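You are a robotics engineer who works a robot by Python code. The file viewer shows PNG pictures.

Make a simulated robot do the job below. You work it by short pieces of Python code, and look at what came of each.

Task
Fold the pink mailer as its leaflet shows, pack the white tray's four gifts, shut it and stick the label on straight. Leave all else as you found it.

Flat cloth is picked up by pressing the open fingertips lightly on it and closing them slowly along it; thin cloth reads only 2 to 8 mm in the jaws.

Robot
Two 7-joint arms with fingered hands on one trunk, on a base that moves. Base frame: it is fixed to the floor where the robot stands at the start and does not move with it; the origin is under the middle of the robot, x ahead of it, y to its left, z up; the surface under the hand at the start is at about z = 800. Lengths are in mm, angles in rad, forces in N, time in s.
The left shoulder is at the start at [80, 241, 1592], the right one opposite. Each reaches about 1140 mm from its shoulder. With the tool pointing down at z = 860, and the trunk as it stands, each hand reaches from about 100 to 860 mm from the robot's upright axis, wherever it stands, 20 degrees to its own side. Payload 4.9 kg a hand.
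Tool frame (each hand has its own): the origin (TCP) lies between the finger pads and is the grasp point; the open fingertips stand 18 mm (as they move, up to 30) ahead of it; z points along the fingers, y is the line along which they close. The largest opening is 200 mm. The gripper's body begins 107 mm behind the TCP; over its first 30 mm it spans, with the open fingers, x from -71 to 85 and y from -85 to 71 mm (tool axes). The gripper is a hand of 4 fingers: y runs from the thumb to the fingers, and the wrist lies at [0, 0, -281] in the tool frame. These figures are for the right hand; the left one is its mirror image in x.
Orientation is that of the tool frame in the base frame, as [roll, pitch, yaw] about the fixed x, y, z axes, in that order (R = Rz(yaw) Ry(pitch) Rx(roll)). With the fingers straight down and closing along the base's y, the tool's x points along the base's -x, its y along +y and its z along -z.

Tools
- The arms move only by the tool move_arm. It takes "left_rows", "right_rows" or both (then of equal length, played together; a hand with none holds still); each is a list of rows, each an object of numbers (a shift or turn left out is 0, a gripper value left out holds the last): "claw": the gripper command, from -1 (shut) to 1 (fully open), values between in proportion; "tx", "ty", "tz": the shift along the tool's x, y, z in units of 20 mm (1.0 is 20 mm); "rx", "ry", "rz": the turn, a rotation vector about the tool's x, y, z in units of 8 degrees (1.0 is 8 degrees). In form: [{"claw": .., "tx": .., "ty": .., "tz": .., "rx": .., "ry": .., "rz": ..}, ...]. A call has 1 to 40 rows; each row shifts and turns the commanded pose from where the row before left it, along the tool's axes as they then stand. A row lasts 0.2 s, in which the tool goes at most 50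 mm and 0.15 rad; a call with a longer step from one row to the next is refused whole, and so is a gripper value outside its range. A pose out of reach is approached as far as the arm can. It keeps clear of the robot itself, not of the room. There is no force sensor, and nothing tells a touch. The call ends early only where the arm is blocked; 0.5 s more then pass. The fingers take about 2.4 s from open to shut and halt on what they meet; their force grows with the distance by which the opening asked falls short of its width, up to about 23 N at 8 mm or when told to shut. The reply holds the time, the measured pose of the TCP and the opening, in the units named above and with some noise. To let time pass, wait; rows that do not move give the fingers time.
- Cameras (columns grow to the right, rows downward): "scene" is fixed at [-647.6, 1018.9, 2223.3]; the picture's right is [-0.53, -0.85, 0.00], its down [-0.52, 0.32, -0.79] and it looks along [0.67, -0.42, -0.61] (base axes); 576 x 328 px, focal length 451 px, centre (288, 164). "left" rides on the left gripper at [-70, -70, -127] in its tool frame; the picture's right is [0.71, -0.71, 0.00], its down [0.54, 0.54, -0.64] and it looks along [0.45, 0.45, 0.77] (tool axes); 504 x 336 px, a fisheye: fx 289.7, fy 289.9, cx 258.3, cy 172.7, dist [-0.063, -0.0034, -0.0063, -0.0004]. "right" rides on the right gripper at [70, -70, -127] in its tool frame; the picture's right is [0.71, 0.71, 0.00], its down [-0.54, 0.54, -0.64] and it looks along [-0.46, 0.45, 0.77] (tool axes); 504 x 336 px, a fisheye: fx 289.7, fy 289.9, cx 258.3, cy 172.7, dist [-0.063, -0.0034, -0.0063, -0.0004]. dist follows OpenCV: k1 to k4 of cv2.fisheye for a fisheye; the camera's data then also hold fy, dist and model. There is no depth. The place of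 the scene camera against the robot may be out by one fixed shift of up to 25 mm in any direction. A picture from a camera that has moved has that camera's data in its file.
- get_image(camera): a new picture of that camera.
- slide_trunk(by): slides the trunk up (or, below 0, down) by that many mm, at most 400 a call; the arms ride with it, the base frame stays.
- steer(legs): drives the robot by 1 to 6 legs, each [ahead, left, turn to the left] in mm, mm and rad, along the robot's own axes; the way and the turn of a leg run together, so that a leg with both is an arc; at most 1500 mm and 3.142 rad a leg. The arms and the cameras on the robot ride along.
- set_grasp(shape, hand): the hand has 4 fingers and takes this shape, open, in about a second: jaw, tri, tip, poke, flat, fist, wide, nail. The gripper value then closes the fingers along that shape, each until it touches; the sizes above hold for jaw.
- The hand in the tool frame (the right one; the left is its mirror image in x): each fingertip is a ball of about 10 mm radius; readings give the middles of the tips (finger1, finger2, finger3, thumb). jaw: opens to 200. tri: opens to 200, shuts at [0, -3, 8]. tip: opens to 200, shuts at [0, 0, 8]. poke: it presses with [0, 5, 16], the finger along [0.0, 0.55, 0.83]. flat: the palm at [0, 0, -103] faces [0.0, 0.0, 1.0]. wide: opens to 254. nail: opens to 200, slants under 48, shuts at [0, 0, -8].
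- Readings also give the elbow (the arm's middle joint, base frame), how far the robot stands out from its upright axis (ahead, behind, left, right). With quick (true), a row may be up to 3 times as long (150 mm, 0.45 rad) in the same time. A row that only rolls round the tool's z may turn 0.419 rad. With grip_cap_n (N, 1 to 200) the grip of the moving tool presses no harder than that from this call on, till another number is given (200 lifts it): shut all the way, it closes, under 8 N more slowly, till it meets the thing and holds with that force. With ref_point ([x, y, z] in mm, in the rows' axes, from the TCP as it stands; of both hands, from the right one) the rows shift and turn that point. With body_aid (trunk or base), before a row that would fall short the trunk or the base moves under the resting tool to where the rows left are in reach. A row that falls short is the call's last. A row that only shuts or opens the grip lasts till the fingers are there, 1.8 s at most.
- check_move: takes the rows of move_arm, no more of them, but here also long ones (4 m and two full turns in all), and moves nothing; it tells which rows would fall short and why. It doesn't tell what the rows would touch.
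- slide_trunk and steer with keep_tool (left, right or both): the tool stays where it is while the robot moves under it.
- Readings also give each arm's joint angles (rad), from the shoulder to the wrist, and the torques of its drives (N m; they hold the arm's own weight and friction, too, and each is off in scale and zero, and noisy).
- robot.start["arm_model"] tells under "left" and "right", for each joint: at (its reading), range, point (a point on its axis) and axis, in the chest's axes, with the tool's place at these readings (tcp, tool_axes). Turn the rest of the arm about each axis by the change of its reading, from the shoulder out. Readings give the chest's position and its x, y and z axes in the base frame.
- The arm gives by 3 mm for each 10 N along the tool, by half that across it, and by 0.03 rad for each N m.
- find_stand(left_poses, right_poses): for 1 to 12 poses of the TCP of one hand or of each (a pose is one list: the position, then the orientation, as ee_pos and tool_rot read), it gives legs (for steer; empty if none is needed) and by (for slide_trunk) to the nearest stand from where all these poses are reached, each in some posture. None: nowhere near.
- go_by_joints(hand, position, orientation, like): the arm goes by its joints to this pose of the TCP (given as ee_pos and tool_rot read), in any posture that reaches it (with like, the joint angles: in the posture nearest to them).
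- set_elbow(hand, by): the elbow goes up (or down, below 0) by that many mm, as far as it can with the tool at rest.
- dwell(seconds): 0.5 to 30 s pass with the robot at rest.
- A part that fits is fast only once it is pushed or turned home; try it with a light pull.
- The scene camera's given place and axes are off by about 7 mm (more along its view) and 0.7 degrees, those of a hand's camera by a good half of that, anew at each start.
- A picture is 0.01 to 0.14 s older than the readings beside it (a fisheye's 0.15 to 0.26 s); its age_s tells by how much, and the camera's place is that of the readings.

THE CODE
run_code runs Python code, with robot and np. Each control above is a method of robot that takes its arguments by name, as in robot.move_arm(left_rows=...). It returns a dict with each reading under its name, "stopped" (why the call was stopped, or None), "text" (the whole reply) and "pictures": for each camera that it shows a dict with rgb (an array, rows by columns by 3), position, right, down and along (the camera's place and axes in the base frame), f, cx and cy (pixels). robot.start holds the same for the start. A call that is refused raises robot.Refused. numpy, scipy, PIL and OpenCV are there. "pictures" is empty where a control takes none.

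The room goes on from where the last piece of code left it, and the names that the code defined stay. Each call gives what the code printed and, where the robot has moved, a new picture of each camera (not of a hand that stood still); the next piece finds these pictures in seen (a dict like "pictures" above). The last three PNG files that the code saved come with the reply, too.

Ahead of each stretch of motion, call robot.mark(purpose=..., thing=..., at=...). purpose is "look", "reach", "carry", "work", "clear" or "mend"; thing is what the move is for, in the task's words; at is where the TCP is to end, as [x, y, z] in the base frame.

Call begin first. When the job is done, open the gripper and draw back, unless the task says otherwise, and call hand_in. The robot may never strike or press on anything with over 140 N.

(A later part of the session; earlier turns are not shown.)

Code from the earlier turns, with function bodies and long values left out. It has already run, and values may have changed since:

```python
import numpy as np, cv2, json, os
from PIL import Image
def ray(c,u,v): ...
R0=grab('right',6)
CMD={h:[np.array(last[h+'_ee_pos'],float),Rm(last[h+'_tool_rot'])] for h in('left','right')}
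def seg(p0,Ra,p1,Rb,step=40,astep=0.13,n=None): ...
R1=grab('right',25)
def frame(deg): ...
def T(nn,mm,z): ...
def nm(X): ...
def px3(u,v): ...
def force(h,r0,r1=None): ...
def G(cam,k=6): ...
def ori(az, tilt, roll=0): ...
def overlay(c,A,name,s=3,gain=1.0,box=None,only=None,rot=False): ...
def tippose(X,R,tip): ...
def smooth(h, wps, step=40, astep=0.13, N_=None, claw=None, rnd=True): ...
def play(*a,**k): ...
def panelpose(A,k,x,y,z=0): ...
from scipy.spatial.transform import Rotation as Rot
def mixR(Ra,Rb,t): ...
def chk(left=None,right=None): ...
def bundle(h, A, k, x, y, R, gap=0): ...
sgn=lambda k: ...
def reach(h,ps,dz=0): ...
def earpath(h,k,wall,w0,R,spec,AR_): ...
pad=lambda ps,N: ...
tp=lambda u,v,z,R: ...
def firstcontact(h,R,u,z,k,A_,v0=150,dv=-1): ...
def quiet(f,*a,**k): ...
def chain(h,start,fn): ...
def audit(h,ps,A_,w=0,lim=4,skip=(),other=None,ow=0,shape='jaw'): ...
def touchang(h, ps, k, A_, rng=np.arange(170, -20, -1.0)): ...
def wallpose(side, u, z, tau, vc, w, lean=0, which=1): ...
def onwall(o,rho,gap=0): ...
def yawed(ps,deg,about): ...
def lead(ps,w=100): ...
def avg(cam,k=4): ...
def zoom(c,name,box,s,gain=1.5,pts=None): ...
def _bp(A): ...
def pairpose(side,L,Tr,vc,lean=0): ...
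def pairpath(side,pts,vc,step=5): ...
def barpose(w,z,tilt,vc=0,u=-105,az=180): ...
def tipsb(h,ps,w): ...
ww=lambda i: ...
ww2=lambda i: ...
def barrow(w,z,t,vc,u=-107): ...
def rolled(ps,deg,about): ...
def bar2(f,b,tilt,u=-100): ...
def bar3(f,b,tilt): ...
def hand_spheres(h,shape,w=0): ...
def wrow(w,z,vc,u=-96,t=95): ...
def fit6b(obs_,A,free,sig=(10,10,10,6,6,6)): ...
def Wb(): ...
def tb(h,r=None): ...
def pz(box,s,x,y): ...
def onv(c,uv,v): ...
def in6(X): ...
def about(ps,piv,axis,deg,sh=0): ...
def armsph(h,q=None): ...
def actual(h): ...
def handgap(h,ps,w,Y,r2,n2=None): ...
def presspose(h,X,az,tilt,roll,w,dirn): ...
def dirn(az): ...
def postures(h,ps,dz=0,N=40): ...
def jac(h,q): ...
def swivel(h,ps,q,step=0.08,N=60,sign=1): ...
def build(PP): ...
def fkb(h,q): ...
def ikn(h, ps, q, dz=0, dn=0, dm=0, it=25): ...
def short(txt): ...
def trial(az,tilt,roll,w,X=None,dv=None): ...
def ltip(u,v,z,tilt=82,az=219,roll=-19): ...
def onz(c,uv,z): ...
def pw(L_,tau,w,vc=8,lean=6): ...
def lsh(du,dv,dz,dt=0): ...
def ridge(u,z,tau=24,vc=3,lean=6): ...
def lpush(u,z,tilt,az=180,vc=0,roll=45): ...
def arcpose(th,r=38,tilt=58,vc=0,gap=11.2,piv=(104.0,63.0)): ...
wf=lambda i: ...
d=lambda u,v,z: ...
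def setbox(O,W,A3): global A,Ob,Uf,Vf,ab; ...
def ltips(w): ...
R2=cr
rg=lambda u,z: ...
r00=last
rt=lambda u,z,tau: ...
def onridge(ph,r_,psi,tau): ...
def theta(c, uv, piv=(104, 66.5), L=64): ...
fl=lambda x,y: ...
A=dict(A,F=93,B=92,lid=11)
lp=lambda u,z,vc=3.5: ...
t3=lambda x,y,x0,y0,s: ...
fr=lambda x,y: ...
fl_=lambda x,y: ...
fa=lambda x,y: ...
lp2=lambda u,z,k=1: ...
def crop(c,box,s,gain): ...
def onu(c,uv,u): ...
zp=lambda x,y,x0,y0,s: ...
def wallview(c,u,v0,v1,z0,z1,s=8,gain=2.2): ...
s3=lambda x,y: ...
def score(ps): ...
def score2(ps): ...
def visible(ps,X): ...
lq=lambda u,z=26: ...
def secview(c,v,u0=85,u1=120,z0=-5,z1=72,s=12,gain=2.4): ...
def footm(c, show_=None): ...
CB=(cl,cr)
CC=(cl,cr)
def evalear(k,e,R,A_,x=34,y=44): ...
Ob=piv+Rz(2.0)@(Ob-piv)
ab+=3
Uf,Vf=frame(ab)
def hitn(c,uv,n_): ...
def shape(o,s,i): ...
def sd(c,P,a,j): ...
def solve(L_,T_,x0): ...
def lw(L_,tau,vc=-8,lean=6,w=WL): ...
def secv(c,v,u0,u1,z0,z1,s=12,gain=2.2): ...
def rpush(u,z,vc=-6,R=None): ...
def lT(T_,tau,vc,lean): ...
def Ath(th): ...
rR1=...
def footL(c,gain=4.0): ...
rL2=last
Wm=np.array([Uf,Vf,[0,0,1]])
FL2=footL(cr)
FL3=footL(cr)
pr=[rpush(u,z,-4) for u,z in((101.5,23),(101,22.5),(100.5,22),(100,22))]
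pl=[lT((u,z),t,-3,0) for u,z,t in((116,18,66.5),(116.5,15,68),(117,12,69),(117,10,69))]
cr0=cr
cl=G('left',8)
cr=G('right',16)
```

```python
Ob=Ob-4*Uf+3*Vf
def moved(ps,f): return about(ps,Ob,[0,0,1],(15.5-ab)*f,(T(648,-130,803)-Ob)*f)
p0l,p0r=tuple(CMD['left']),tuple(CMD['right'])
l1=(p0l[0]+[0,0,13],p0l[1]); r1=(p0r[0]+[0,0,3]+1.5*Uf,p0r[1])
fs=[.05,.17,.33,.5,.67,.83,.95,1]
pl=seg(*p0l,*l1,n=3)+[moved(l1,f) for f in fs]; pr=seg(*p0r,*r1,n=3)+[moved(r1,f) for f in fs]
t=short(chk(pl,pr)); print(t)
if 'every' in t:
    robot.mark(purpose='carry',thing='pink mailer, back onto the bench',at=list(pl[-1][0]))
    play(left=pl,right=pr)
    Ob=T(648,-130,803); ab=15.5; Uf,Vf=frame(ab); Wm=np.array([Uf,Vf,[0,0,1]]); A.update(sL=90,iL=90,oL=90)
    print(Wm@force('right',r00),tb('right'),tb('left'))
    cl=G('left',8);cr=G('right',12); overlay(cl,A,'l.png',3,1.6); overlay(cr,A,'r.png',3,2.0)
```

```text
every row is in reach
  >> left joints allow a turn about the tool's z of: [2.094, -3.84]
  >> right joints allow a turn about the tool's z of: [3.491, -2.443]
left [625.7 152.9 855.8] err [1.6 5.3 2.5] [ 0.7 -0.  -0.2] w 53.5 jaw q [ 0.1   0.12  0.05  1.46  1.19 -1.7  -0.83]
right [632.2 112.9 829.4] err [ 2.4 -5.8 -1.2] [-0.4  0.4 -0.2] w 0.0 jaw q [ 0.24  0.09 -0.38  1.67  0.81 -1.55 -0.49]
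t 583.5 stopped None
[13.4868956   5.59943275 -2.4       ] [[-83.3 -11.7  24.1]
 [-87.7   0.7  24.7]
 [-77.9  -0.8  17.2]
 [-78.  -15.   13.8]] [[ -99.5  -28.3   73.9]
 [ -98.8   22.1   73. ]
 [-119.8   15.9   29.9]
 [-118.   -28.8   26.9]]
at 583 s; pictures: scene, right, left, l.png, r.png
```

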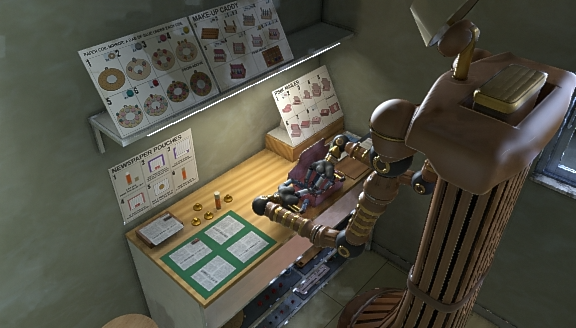

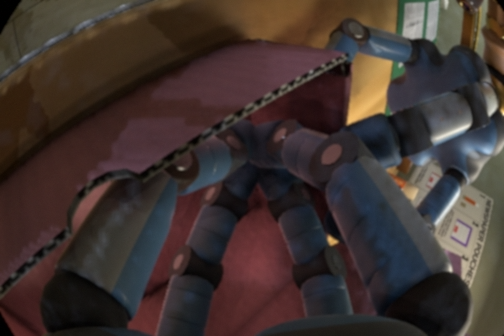

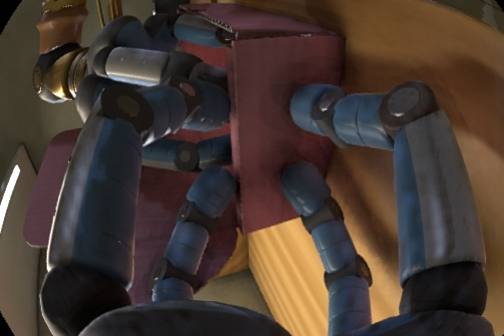

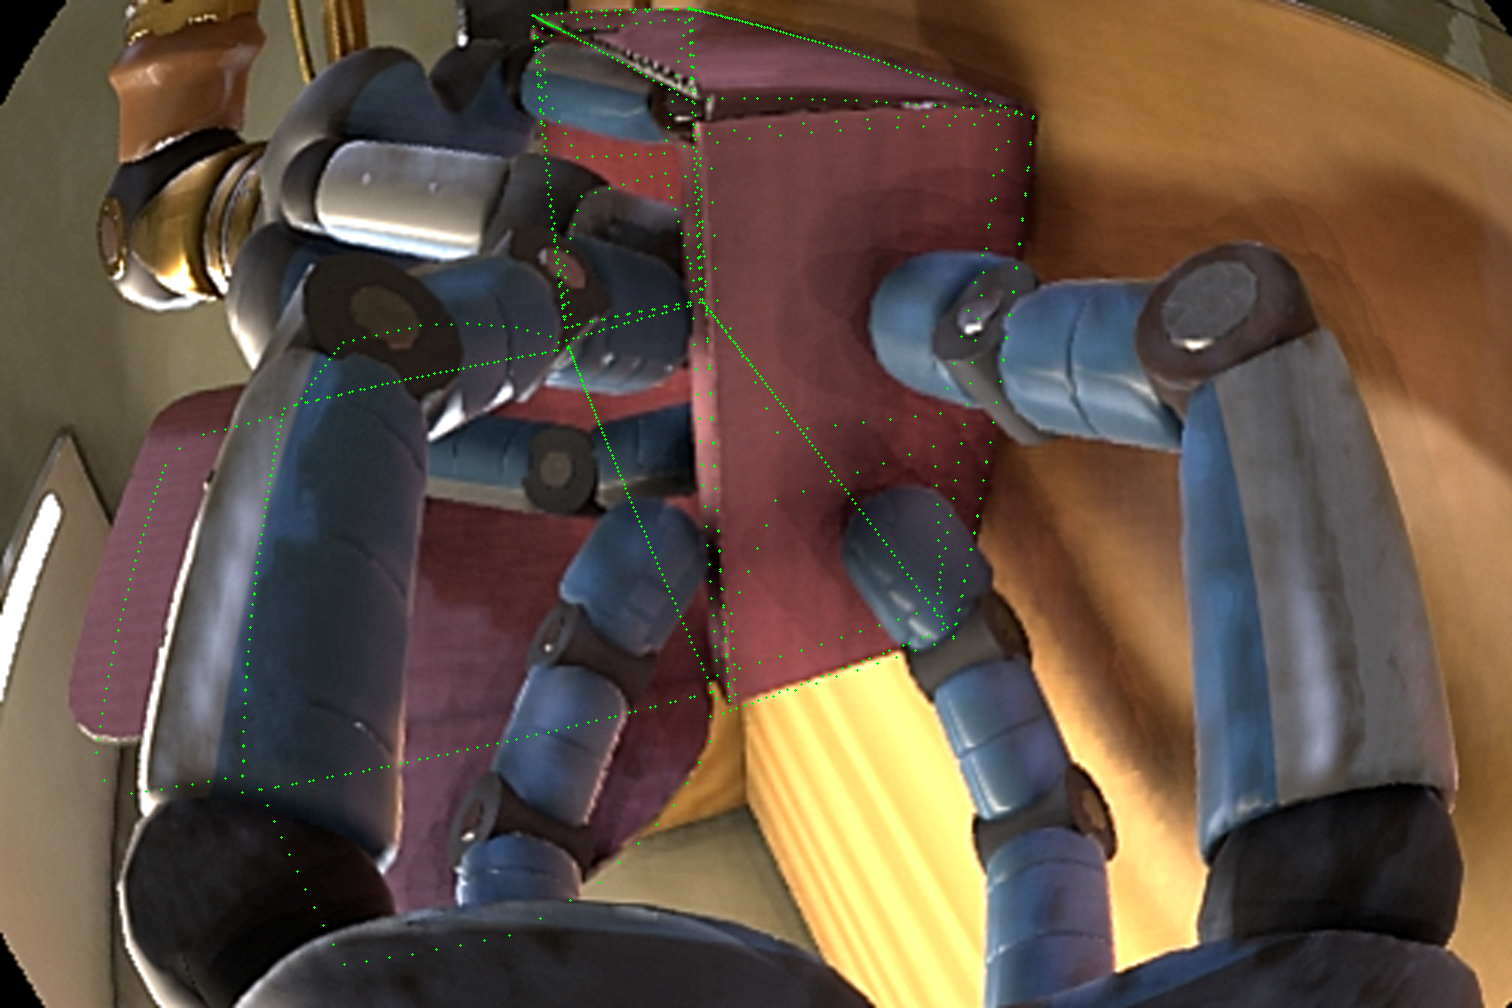

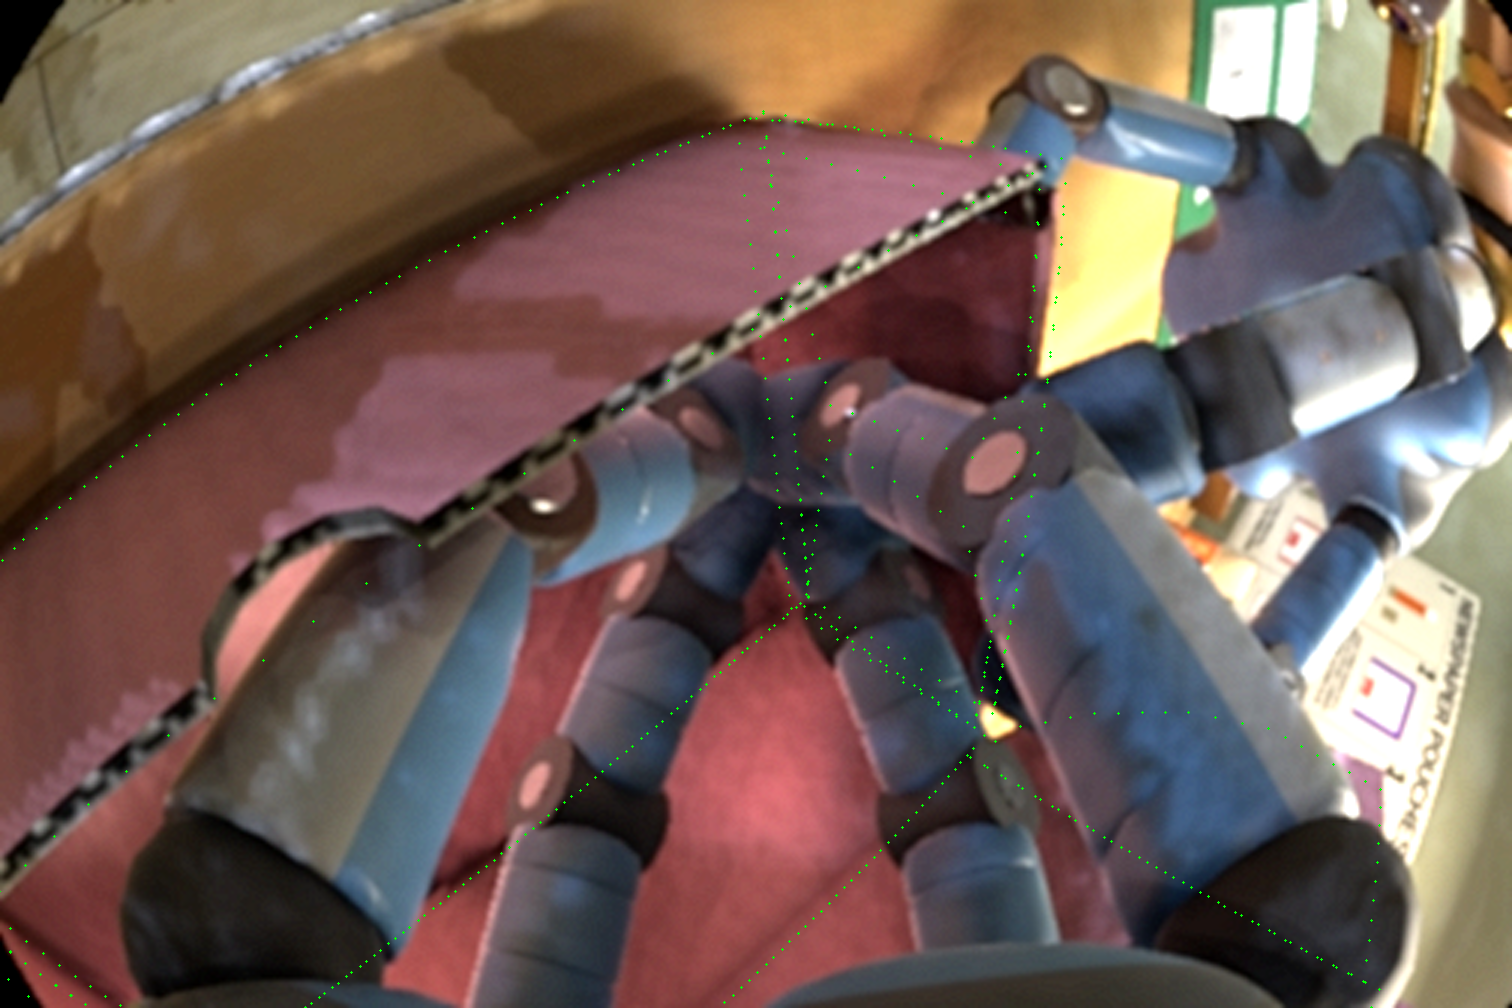

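```python
p0l,p0r=tuple(CMD['left']),tuple(CMD['right'])
pl=[(p0l[0]+d(-x,0,z),p0l[1]) for x,z in((3,0),(6,1),(9,4),(13,8),(16,11),(18,13))]; pl[0]=pl[0]+(74/100-1,)
Rp=ori(-12,34,-38)
pr=[(p0r[0]+d(x,y,z),mixR(p0r[1],Rp,f)) for x,y,z,f in((4,0,0,0),(8,0,0,0),(14,1,1,.1),(24,3,2,.4),(34,5,3,.7),(40,6,3,1))]
robot.mark(purpose='clear',thing='left wall of the pink mailer',at=list(pr[-1][0]))
play(left=pl,right=pr)
print(Wm@force('right',r00),tb('right'),tb('left'))
cl=G('left',8);cr=G('right',16); overlay(cl,A,'l.png',3,1.6); overlay(cr,A,'r.png',3,2.0); zoom(cr,'w.png',(250,30,430,160),7,2.8)
```

```text
>> left joints allow a turn about the tool's z of: [2.094, -3.84]
  >> right joints allow a turn about the tool's z of: [3.491, -2.443]
left [619.1 164.3 867.9] err [-0.2 -0.6  1.6] [ 0.2  0.2 -0.3] w 73.8 jaw q [ 0.11  0.12  0.06  1.49  1.19 -1.74 -0.81]
right [645.6  82.5 832. ] err [-0.7  0.7 -1.6] [-0.4 -0.1 -0.1] w 0.0 jaw q [ 0.24  0.08 -0.4   1.78  0.58 -1.61 -0.46]
t 585.7 stopped None
[-0.76760358  5.09026372 -2.2       ] [[-51.2  -6.3  25.5]
 [-54.8   4.7  26.4]
 [-43.1   4.1  20. ]
 [-43.1  -8.7  15.2]] [[-109.4  -39.5   93.4]
 [-109.3   25.7   92.1]
 [-132.2   26.5   30.4]
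 [-133.   -39.6   31.3]]
at 586 s; pictures: scene, right, left, l.png, r.png, w.png
```

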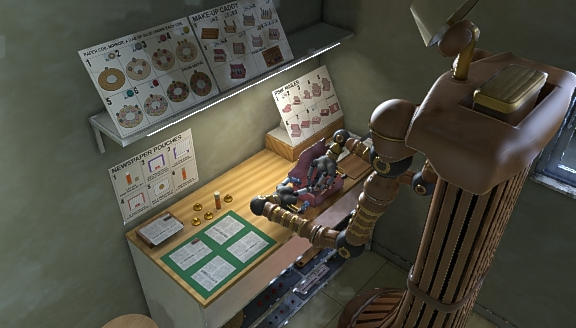

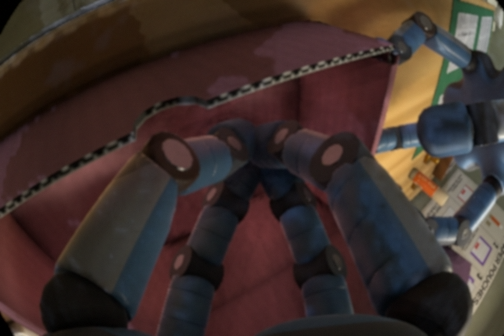

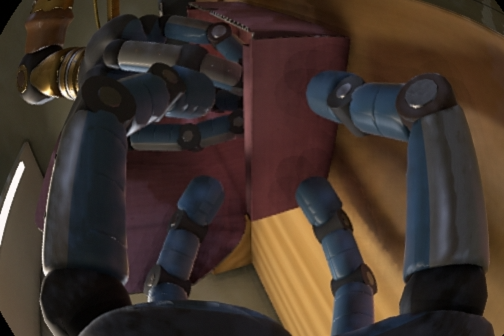

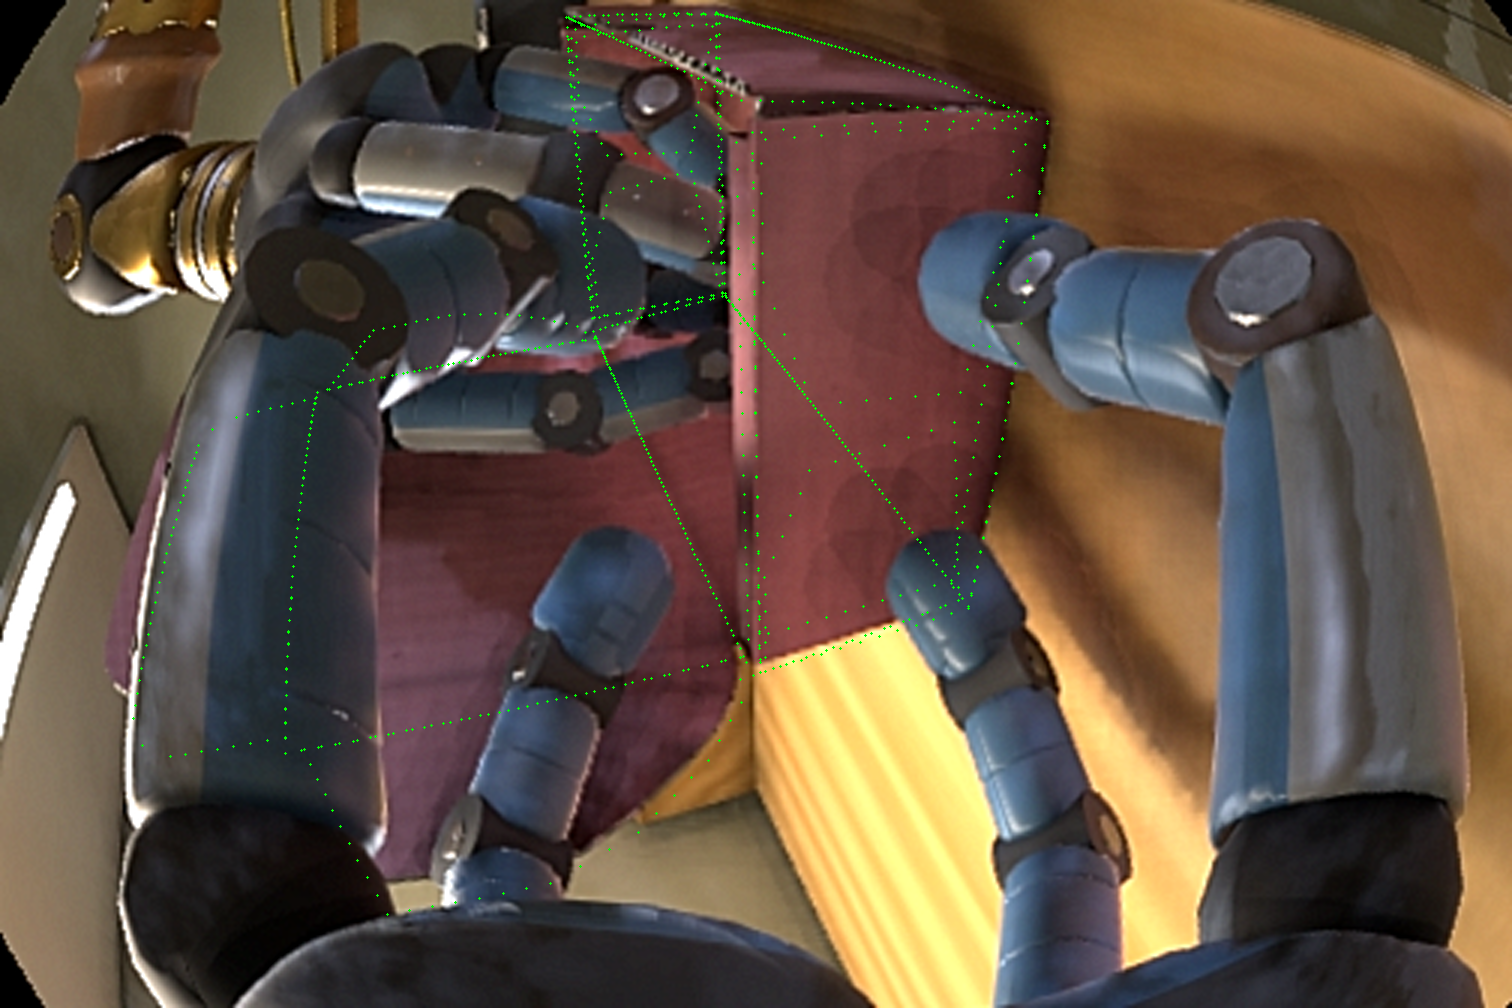

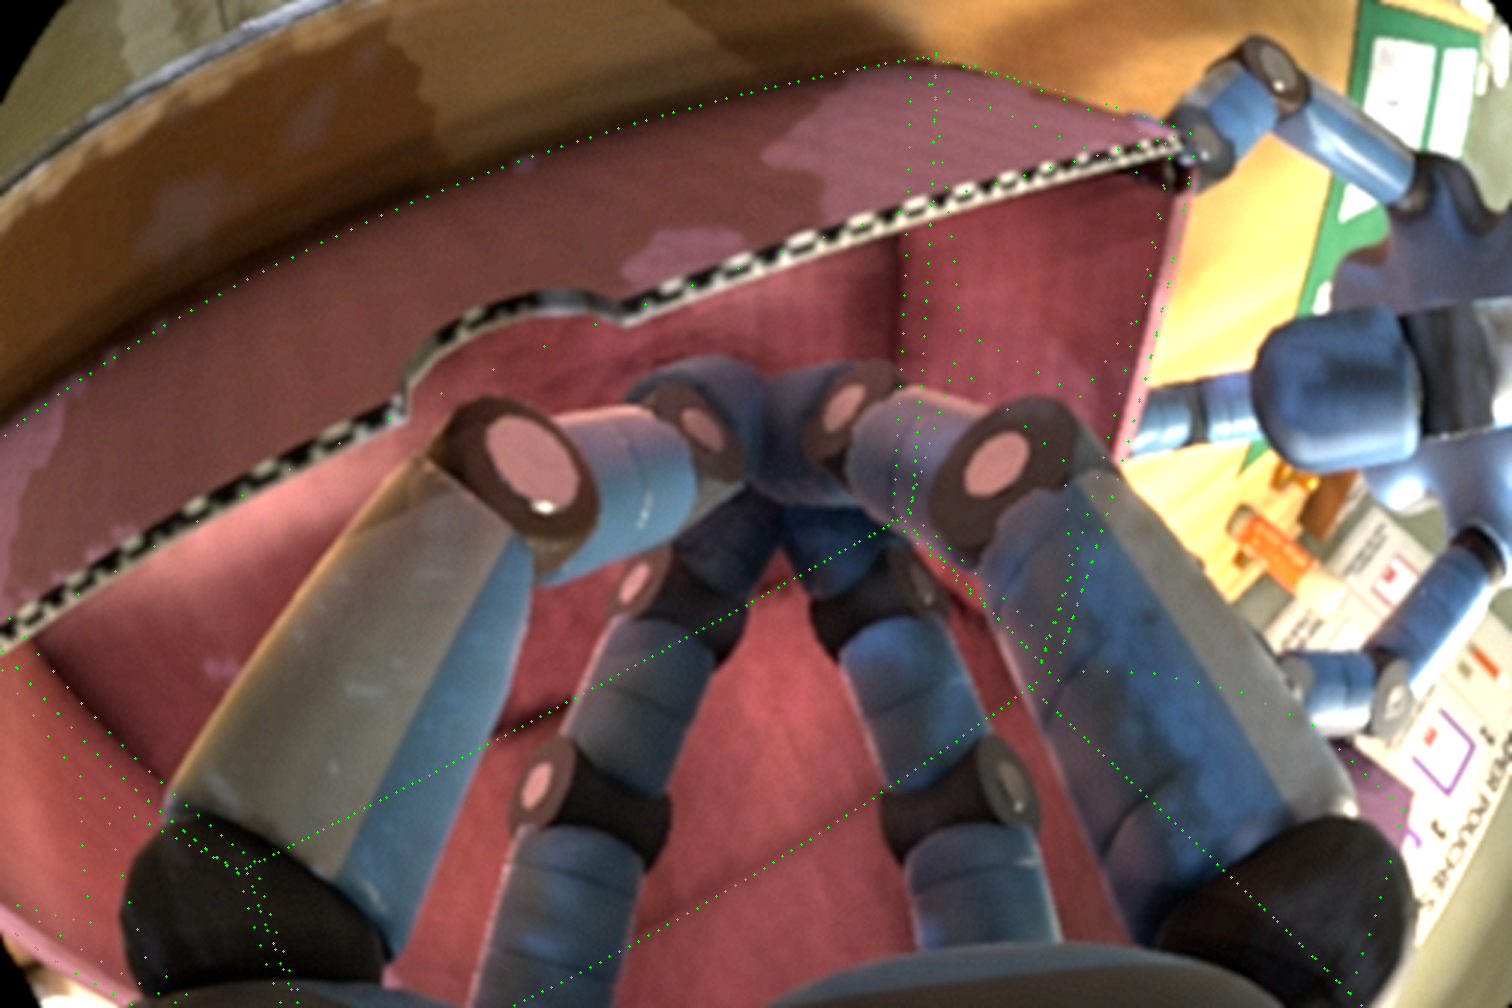

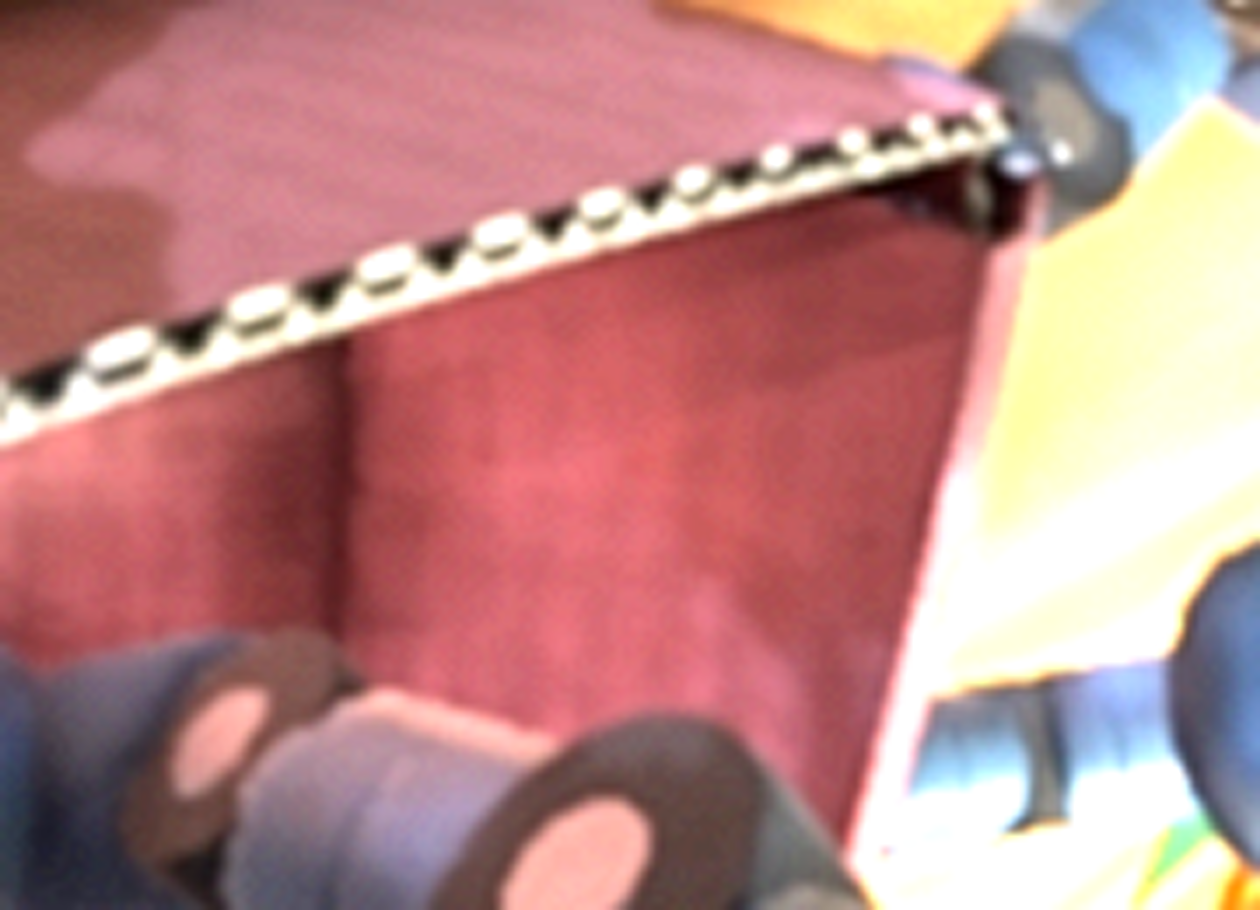

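```python
for k in('R0','R1','R2','C0r','S2'):
    c=globals()[k]; print(k,nm(c['position']).round(),c['rgb'].shape)
print(nm(CC[1]['position']).round(),nm(CB[1]['position']).round())
zoom(R2,'a.png',(0,0,504,336),3,1.3); zoom(R0,'b.png',(0,0,504,336),3,1.3); zoom(R1,'c.png',(0,0,504,336),3,1.3)
```

```text
R0 [ 513. -413. 1119.] (336, 504, 3)
R1 [ 672. -419. 1169.] (336, 504, 3)
R2 [ 550. -317. 1014.] (336, 504, 3)
C0r [ 555. -319.  993.] (336, 504, 3)
S2 [-362. 1152. 2223.] (328, 576, 3)
[ 558. -330.  992.] [ 568. -376.  974.]
at 586 s; pictures: a.png, b.png, c.png
```

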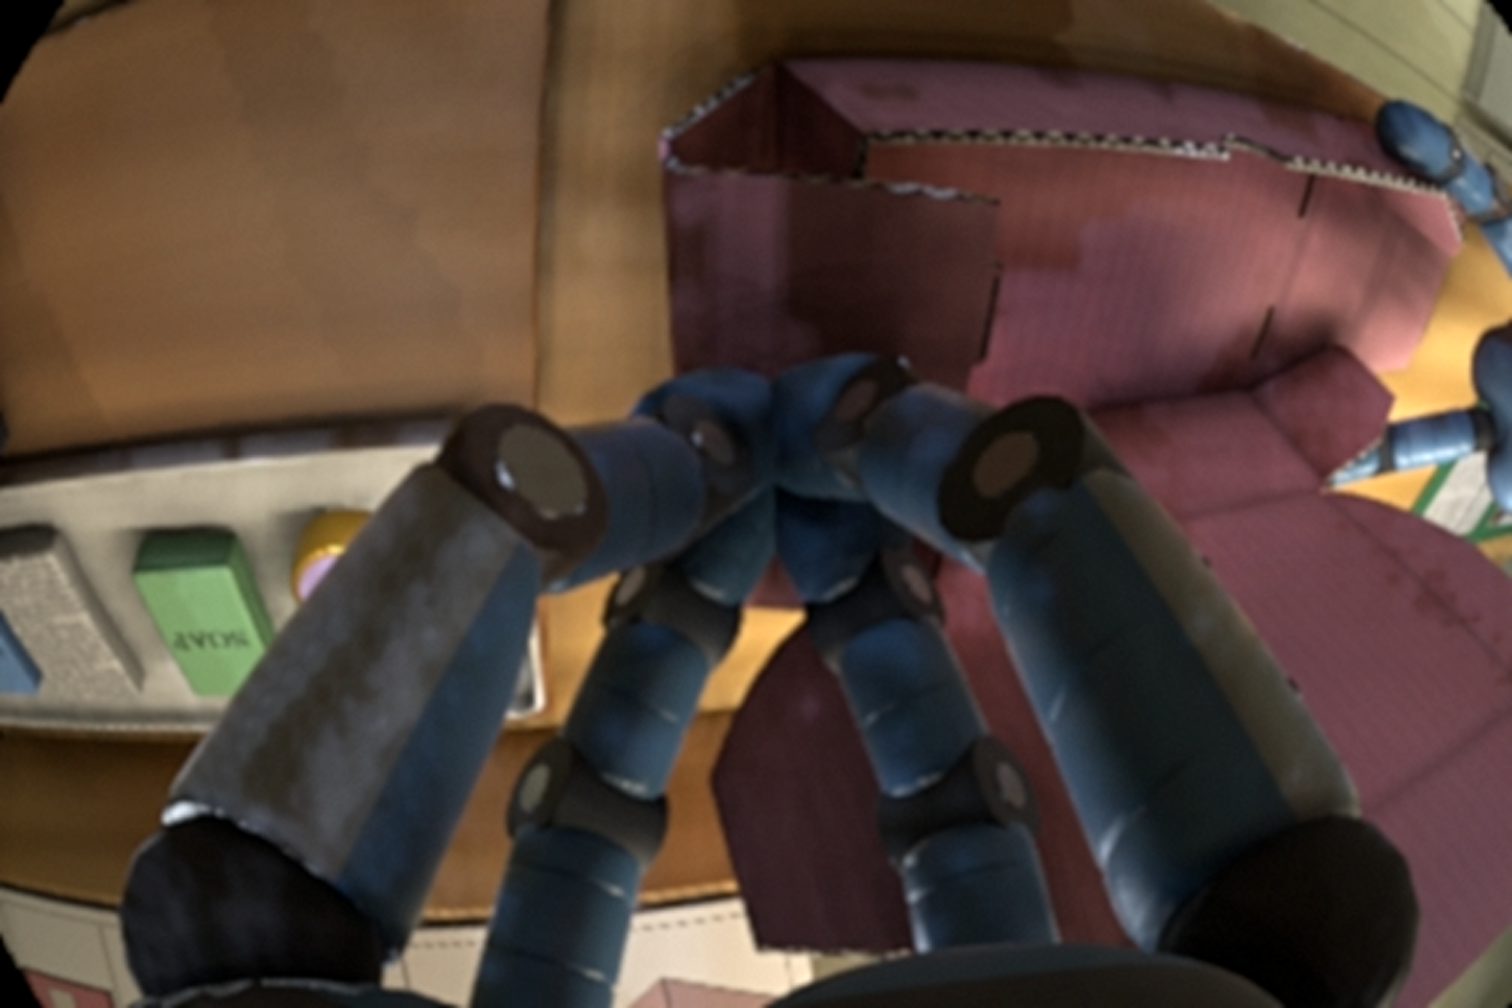

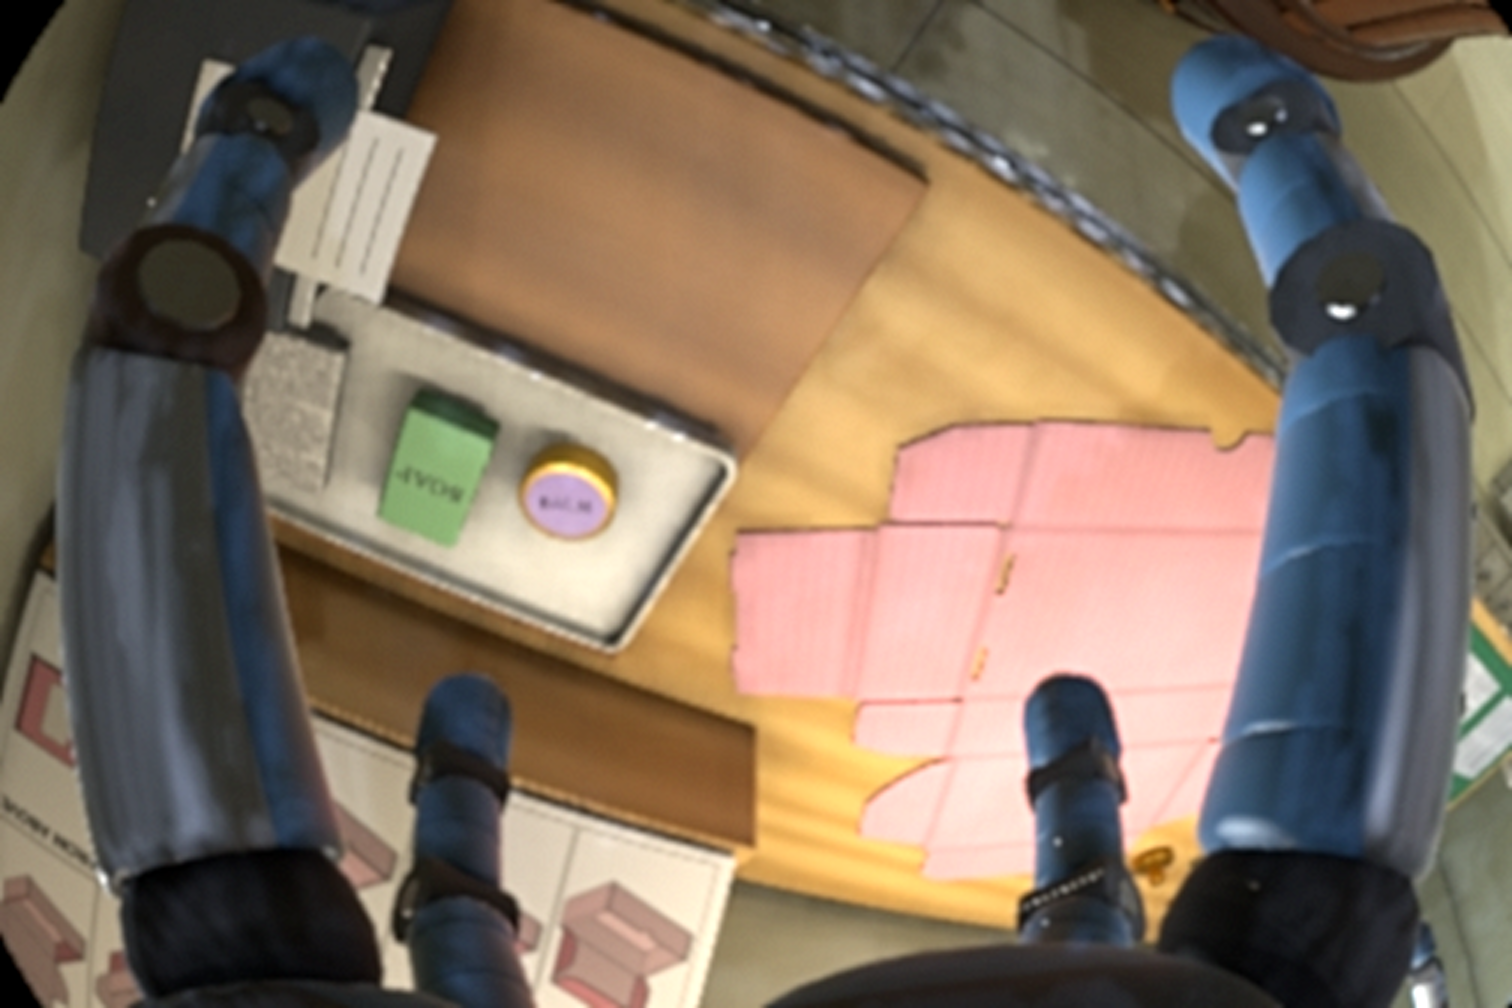

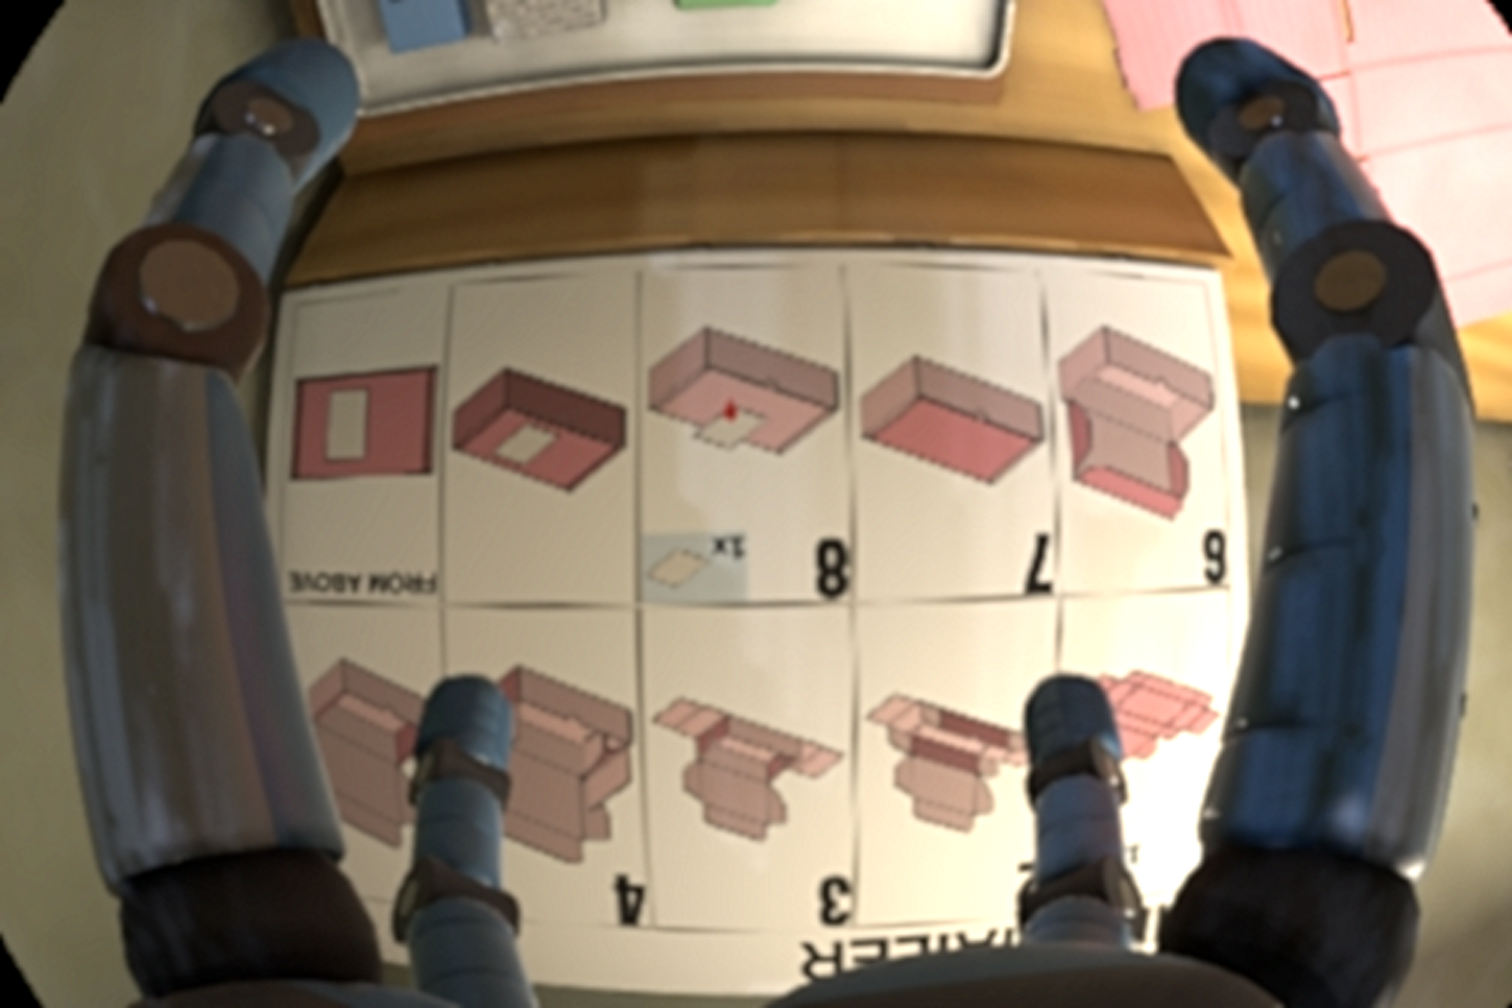

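```python
def tr(*obs):
    Am=np.zeros((3,3)); b=np.zeros(3)
    for c,uv in obs:
        r_=ray(c,*px3(*uv)); r_=r_/np.linalg.norm(r_); M=np.eye(3)-np.outer(r_,r_); Am+=M; b+=M@c['position']
    X=np.linalg.solve(Am,b); e=[np.linalg.norm(np.cross(X-c['position'],ray(c,*px3(*uv))/np.linalg.norm(ray(c,*px3(*uv))))) for c,uv in obs]
    return nm(X).round(1),np.round(e,1)
print('soap FR',tr((R0,(412,407)),(R2,(135,570))))
print('soap FL',tr((R0,(495,437)),(R2,(228,567))))
print('soap BR',tr((R0,(378,512)),(R2,(198,695)),(R1,(678,6))))
print('soap BL',tr((R0,(455,547)),(R1,(775,3))))
print('grey FL',tr((R0,(345,350)),(R2,(50,548))))
print('grey BL',tr((R0,(322,492)),(R2,(132,697)),(R1,(598,28))))
print('blue BL',tr((R2,(35,692)),(R1,(462,40))))
print('tray BL',tr((R0,(622,652)),(R2,(543,712)),(R1,(1003,72))))
print('block',tr((R0,(755,848)),(R1,(1232,258))))
```

```text
soap FR (array([ 749.2, -456.9,  823.6]), array([1.5, 1.5]))
soap FL (array([ 746. , -416.8,  825.6]), array([0.1, 0.1]))
soap BR (array([ 811.8, -456. ,  828.8]), array([1.4, 2.6, 2.6]))
soap BL (array([ 806.6, -416.5,  836.4]), array([1.7, 1.7]))
grey FL (array([ 738.5, -495.3,  820.8]), array([1., 1.]))
grey BL (array([ 819.1, -490.6,  826. ]), array([2.5, 0.9, 2.1]))
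blue BL (array([ 818.2, -553.8,  823.8]), array([1.8, 1.8]))
tray BL (array([ 842.8, -314.6,  823.1]), array([2.3, 2. , 2.9]))
block (array([ 883.6, -213.2,  892.9]), array([1.1, 1.1]))
at 586 s; pictures: none, as the robot has not moved
```

```python
A.update(B=85,F=85,lid=10)
def lidpose(h,u,x,w_,D,R=None,A_=None):
    # front (L) pair of tips at lid coordinates (u, x along the lid, w_ in front of it); D = distance between pairs
    A_=A_ or A; X,Rp=panelpose(A_,'lid',u,x,w_-1.2-D/2); lean=np.degrees(np.arctan2(-Rp[:,1]@Vf,Rp[2,1]))
    R=R if R is not None else (ori(180,86,45) if h=='left' else ori(0,86,-45))
    return tippose(X,Rot.from_rotvec(Uf*np.radians(lean)).as_matrix()@R,[0,0,8])
Dw=lambda w:(10+w/2)*2**.5
A2={**A,'lid':8}
q=lidpose('left',-175,80,-24,Dw(56),A_=A2)
pl=smooth('left',[(CMD['left'][0]+d(-35,8,22),mixR(CMD['left'][1],q[1],.3)),(q[0]+d(-18,-55,-12),q[1]),q],step=32,claw=56/100-1)
Rq=ori(-4,28,-41)
pr=smooth('right',[tp(-15,0,24,Rq),tp(4,2,20,Rq)],step=20)+[tp(5,2,z,Rq) for z in(13,6,1)]
audit('left',pl,A,w=60,lim=6,other=pr); audit('right',pr,A,lim=3,skip=('base','table')); N_=max(len(pl),len(pr)); t=short(chk(pad(pl,N_),pad(pr,N_))); print(t)
if 'every' in t:
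    robot.mark(purpose='reach',thing='left dust flap of the pink mailer; its floor, to hold it',at=list(pl[-1][0]))
    play(left=pl,right=pr); A['lid']=8
    print(Wm@force('right',r00),tb('right'),tb('left'))
    cl=G('left',8);cr=G('right',8); overlay(cl,A,'l.png',3,1.6); overlay(cr,A,'r.png',3,1.8)
```

```text
right 1 [-8. -0. 32.] [('lid', 'palm', -1)]
   right 2 [ 8.  2. 28.] [('lid', 'palm', -2), ('dR', 'palm', 0)]
   right 3 [ 9.  2. 21.] [('lid', 'palm', -2), ('dR', 'palm', 0)]
   right 4 [ 9.  2. 14.] [('lid', 'palm', -1), ('dR', 'palm', 1)]
   right 5 [9. 2. 9.] [('lid', 'palm', -1), ('dR', 'palm', 1)]
every row is in reach
  >> left joints allow a turn about the tool's z of: [1.92, -4.014]
  >> right joints allow a turn about the tool's z of: [3.491, -2.443]
left [727.  248.9 949.3] err [-0.1 -1.9 -0.1] [ 0.2  0.3 -0.4] w 56.2 jaw q [ 0.17  0.48  0.13  0.98  1.4  -1.83 -0.97]
right [661.2  35.  823.7] err [-2.5  1.3 11.8] [-0.   0.3  0.2] w 0.0 jaw q [ 0.33  0.15 -0.44  1.71  0.56 -1.74 -0.56]
t 588.0 stopped None
[-1.21640578 -9.62498608 32.9       ] [[-1.3 -4.7 18. ]
 [-7.5  8.3 16.4]
 [ 5.2  7.6 12.2]
 [ 8.4 -4.9 10.8]] [[-170.7   91.7  171.4]
 [-171.7  145.1  173.7]
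 [-174.4  149.3  120.2]
 [-175.8   94.9  118.4]]
at 588 s; pictures: scene, right, left, l.png, r.png
```

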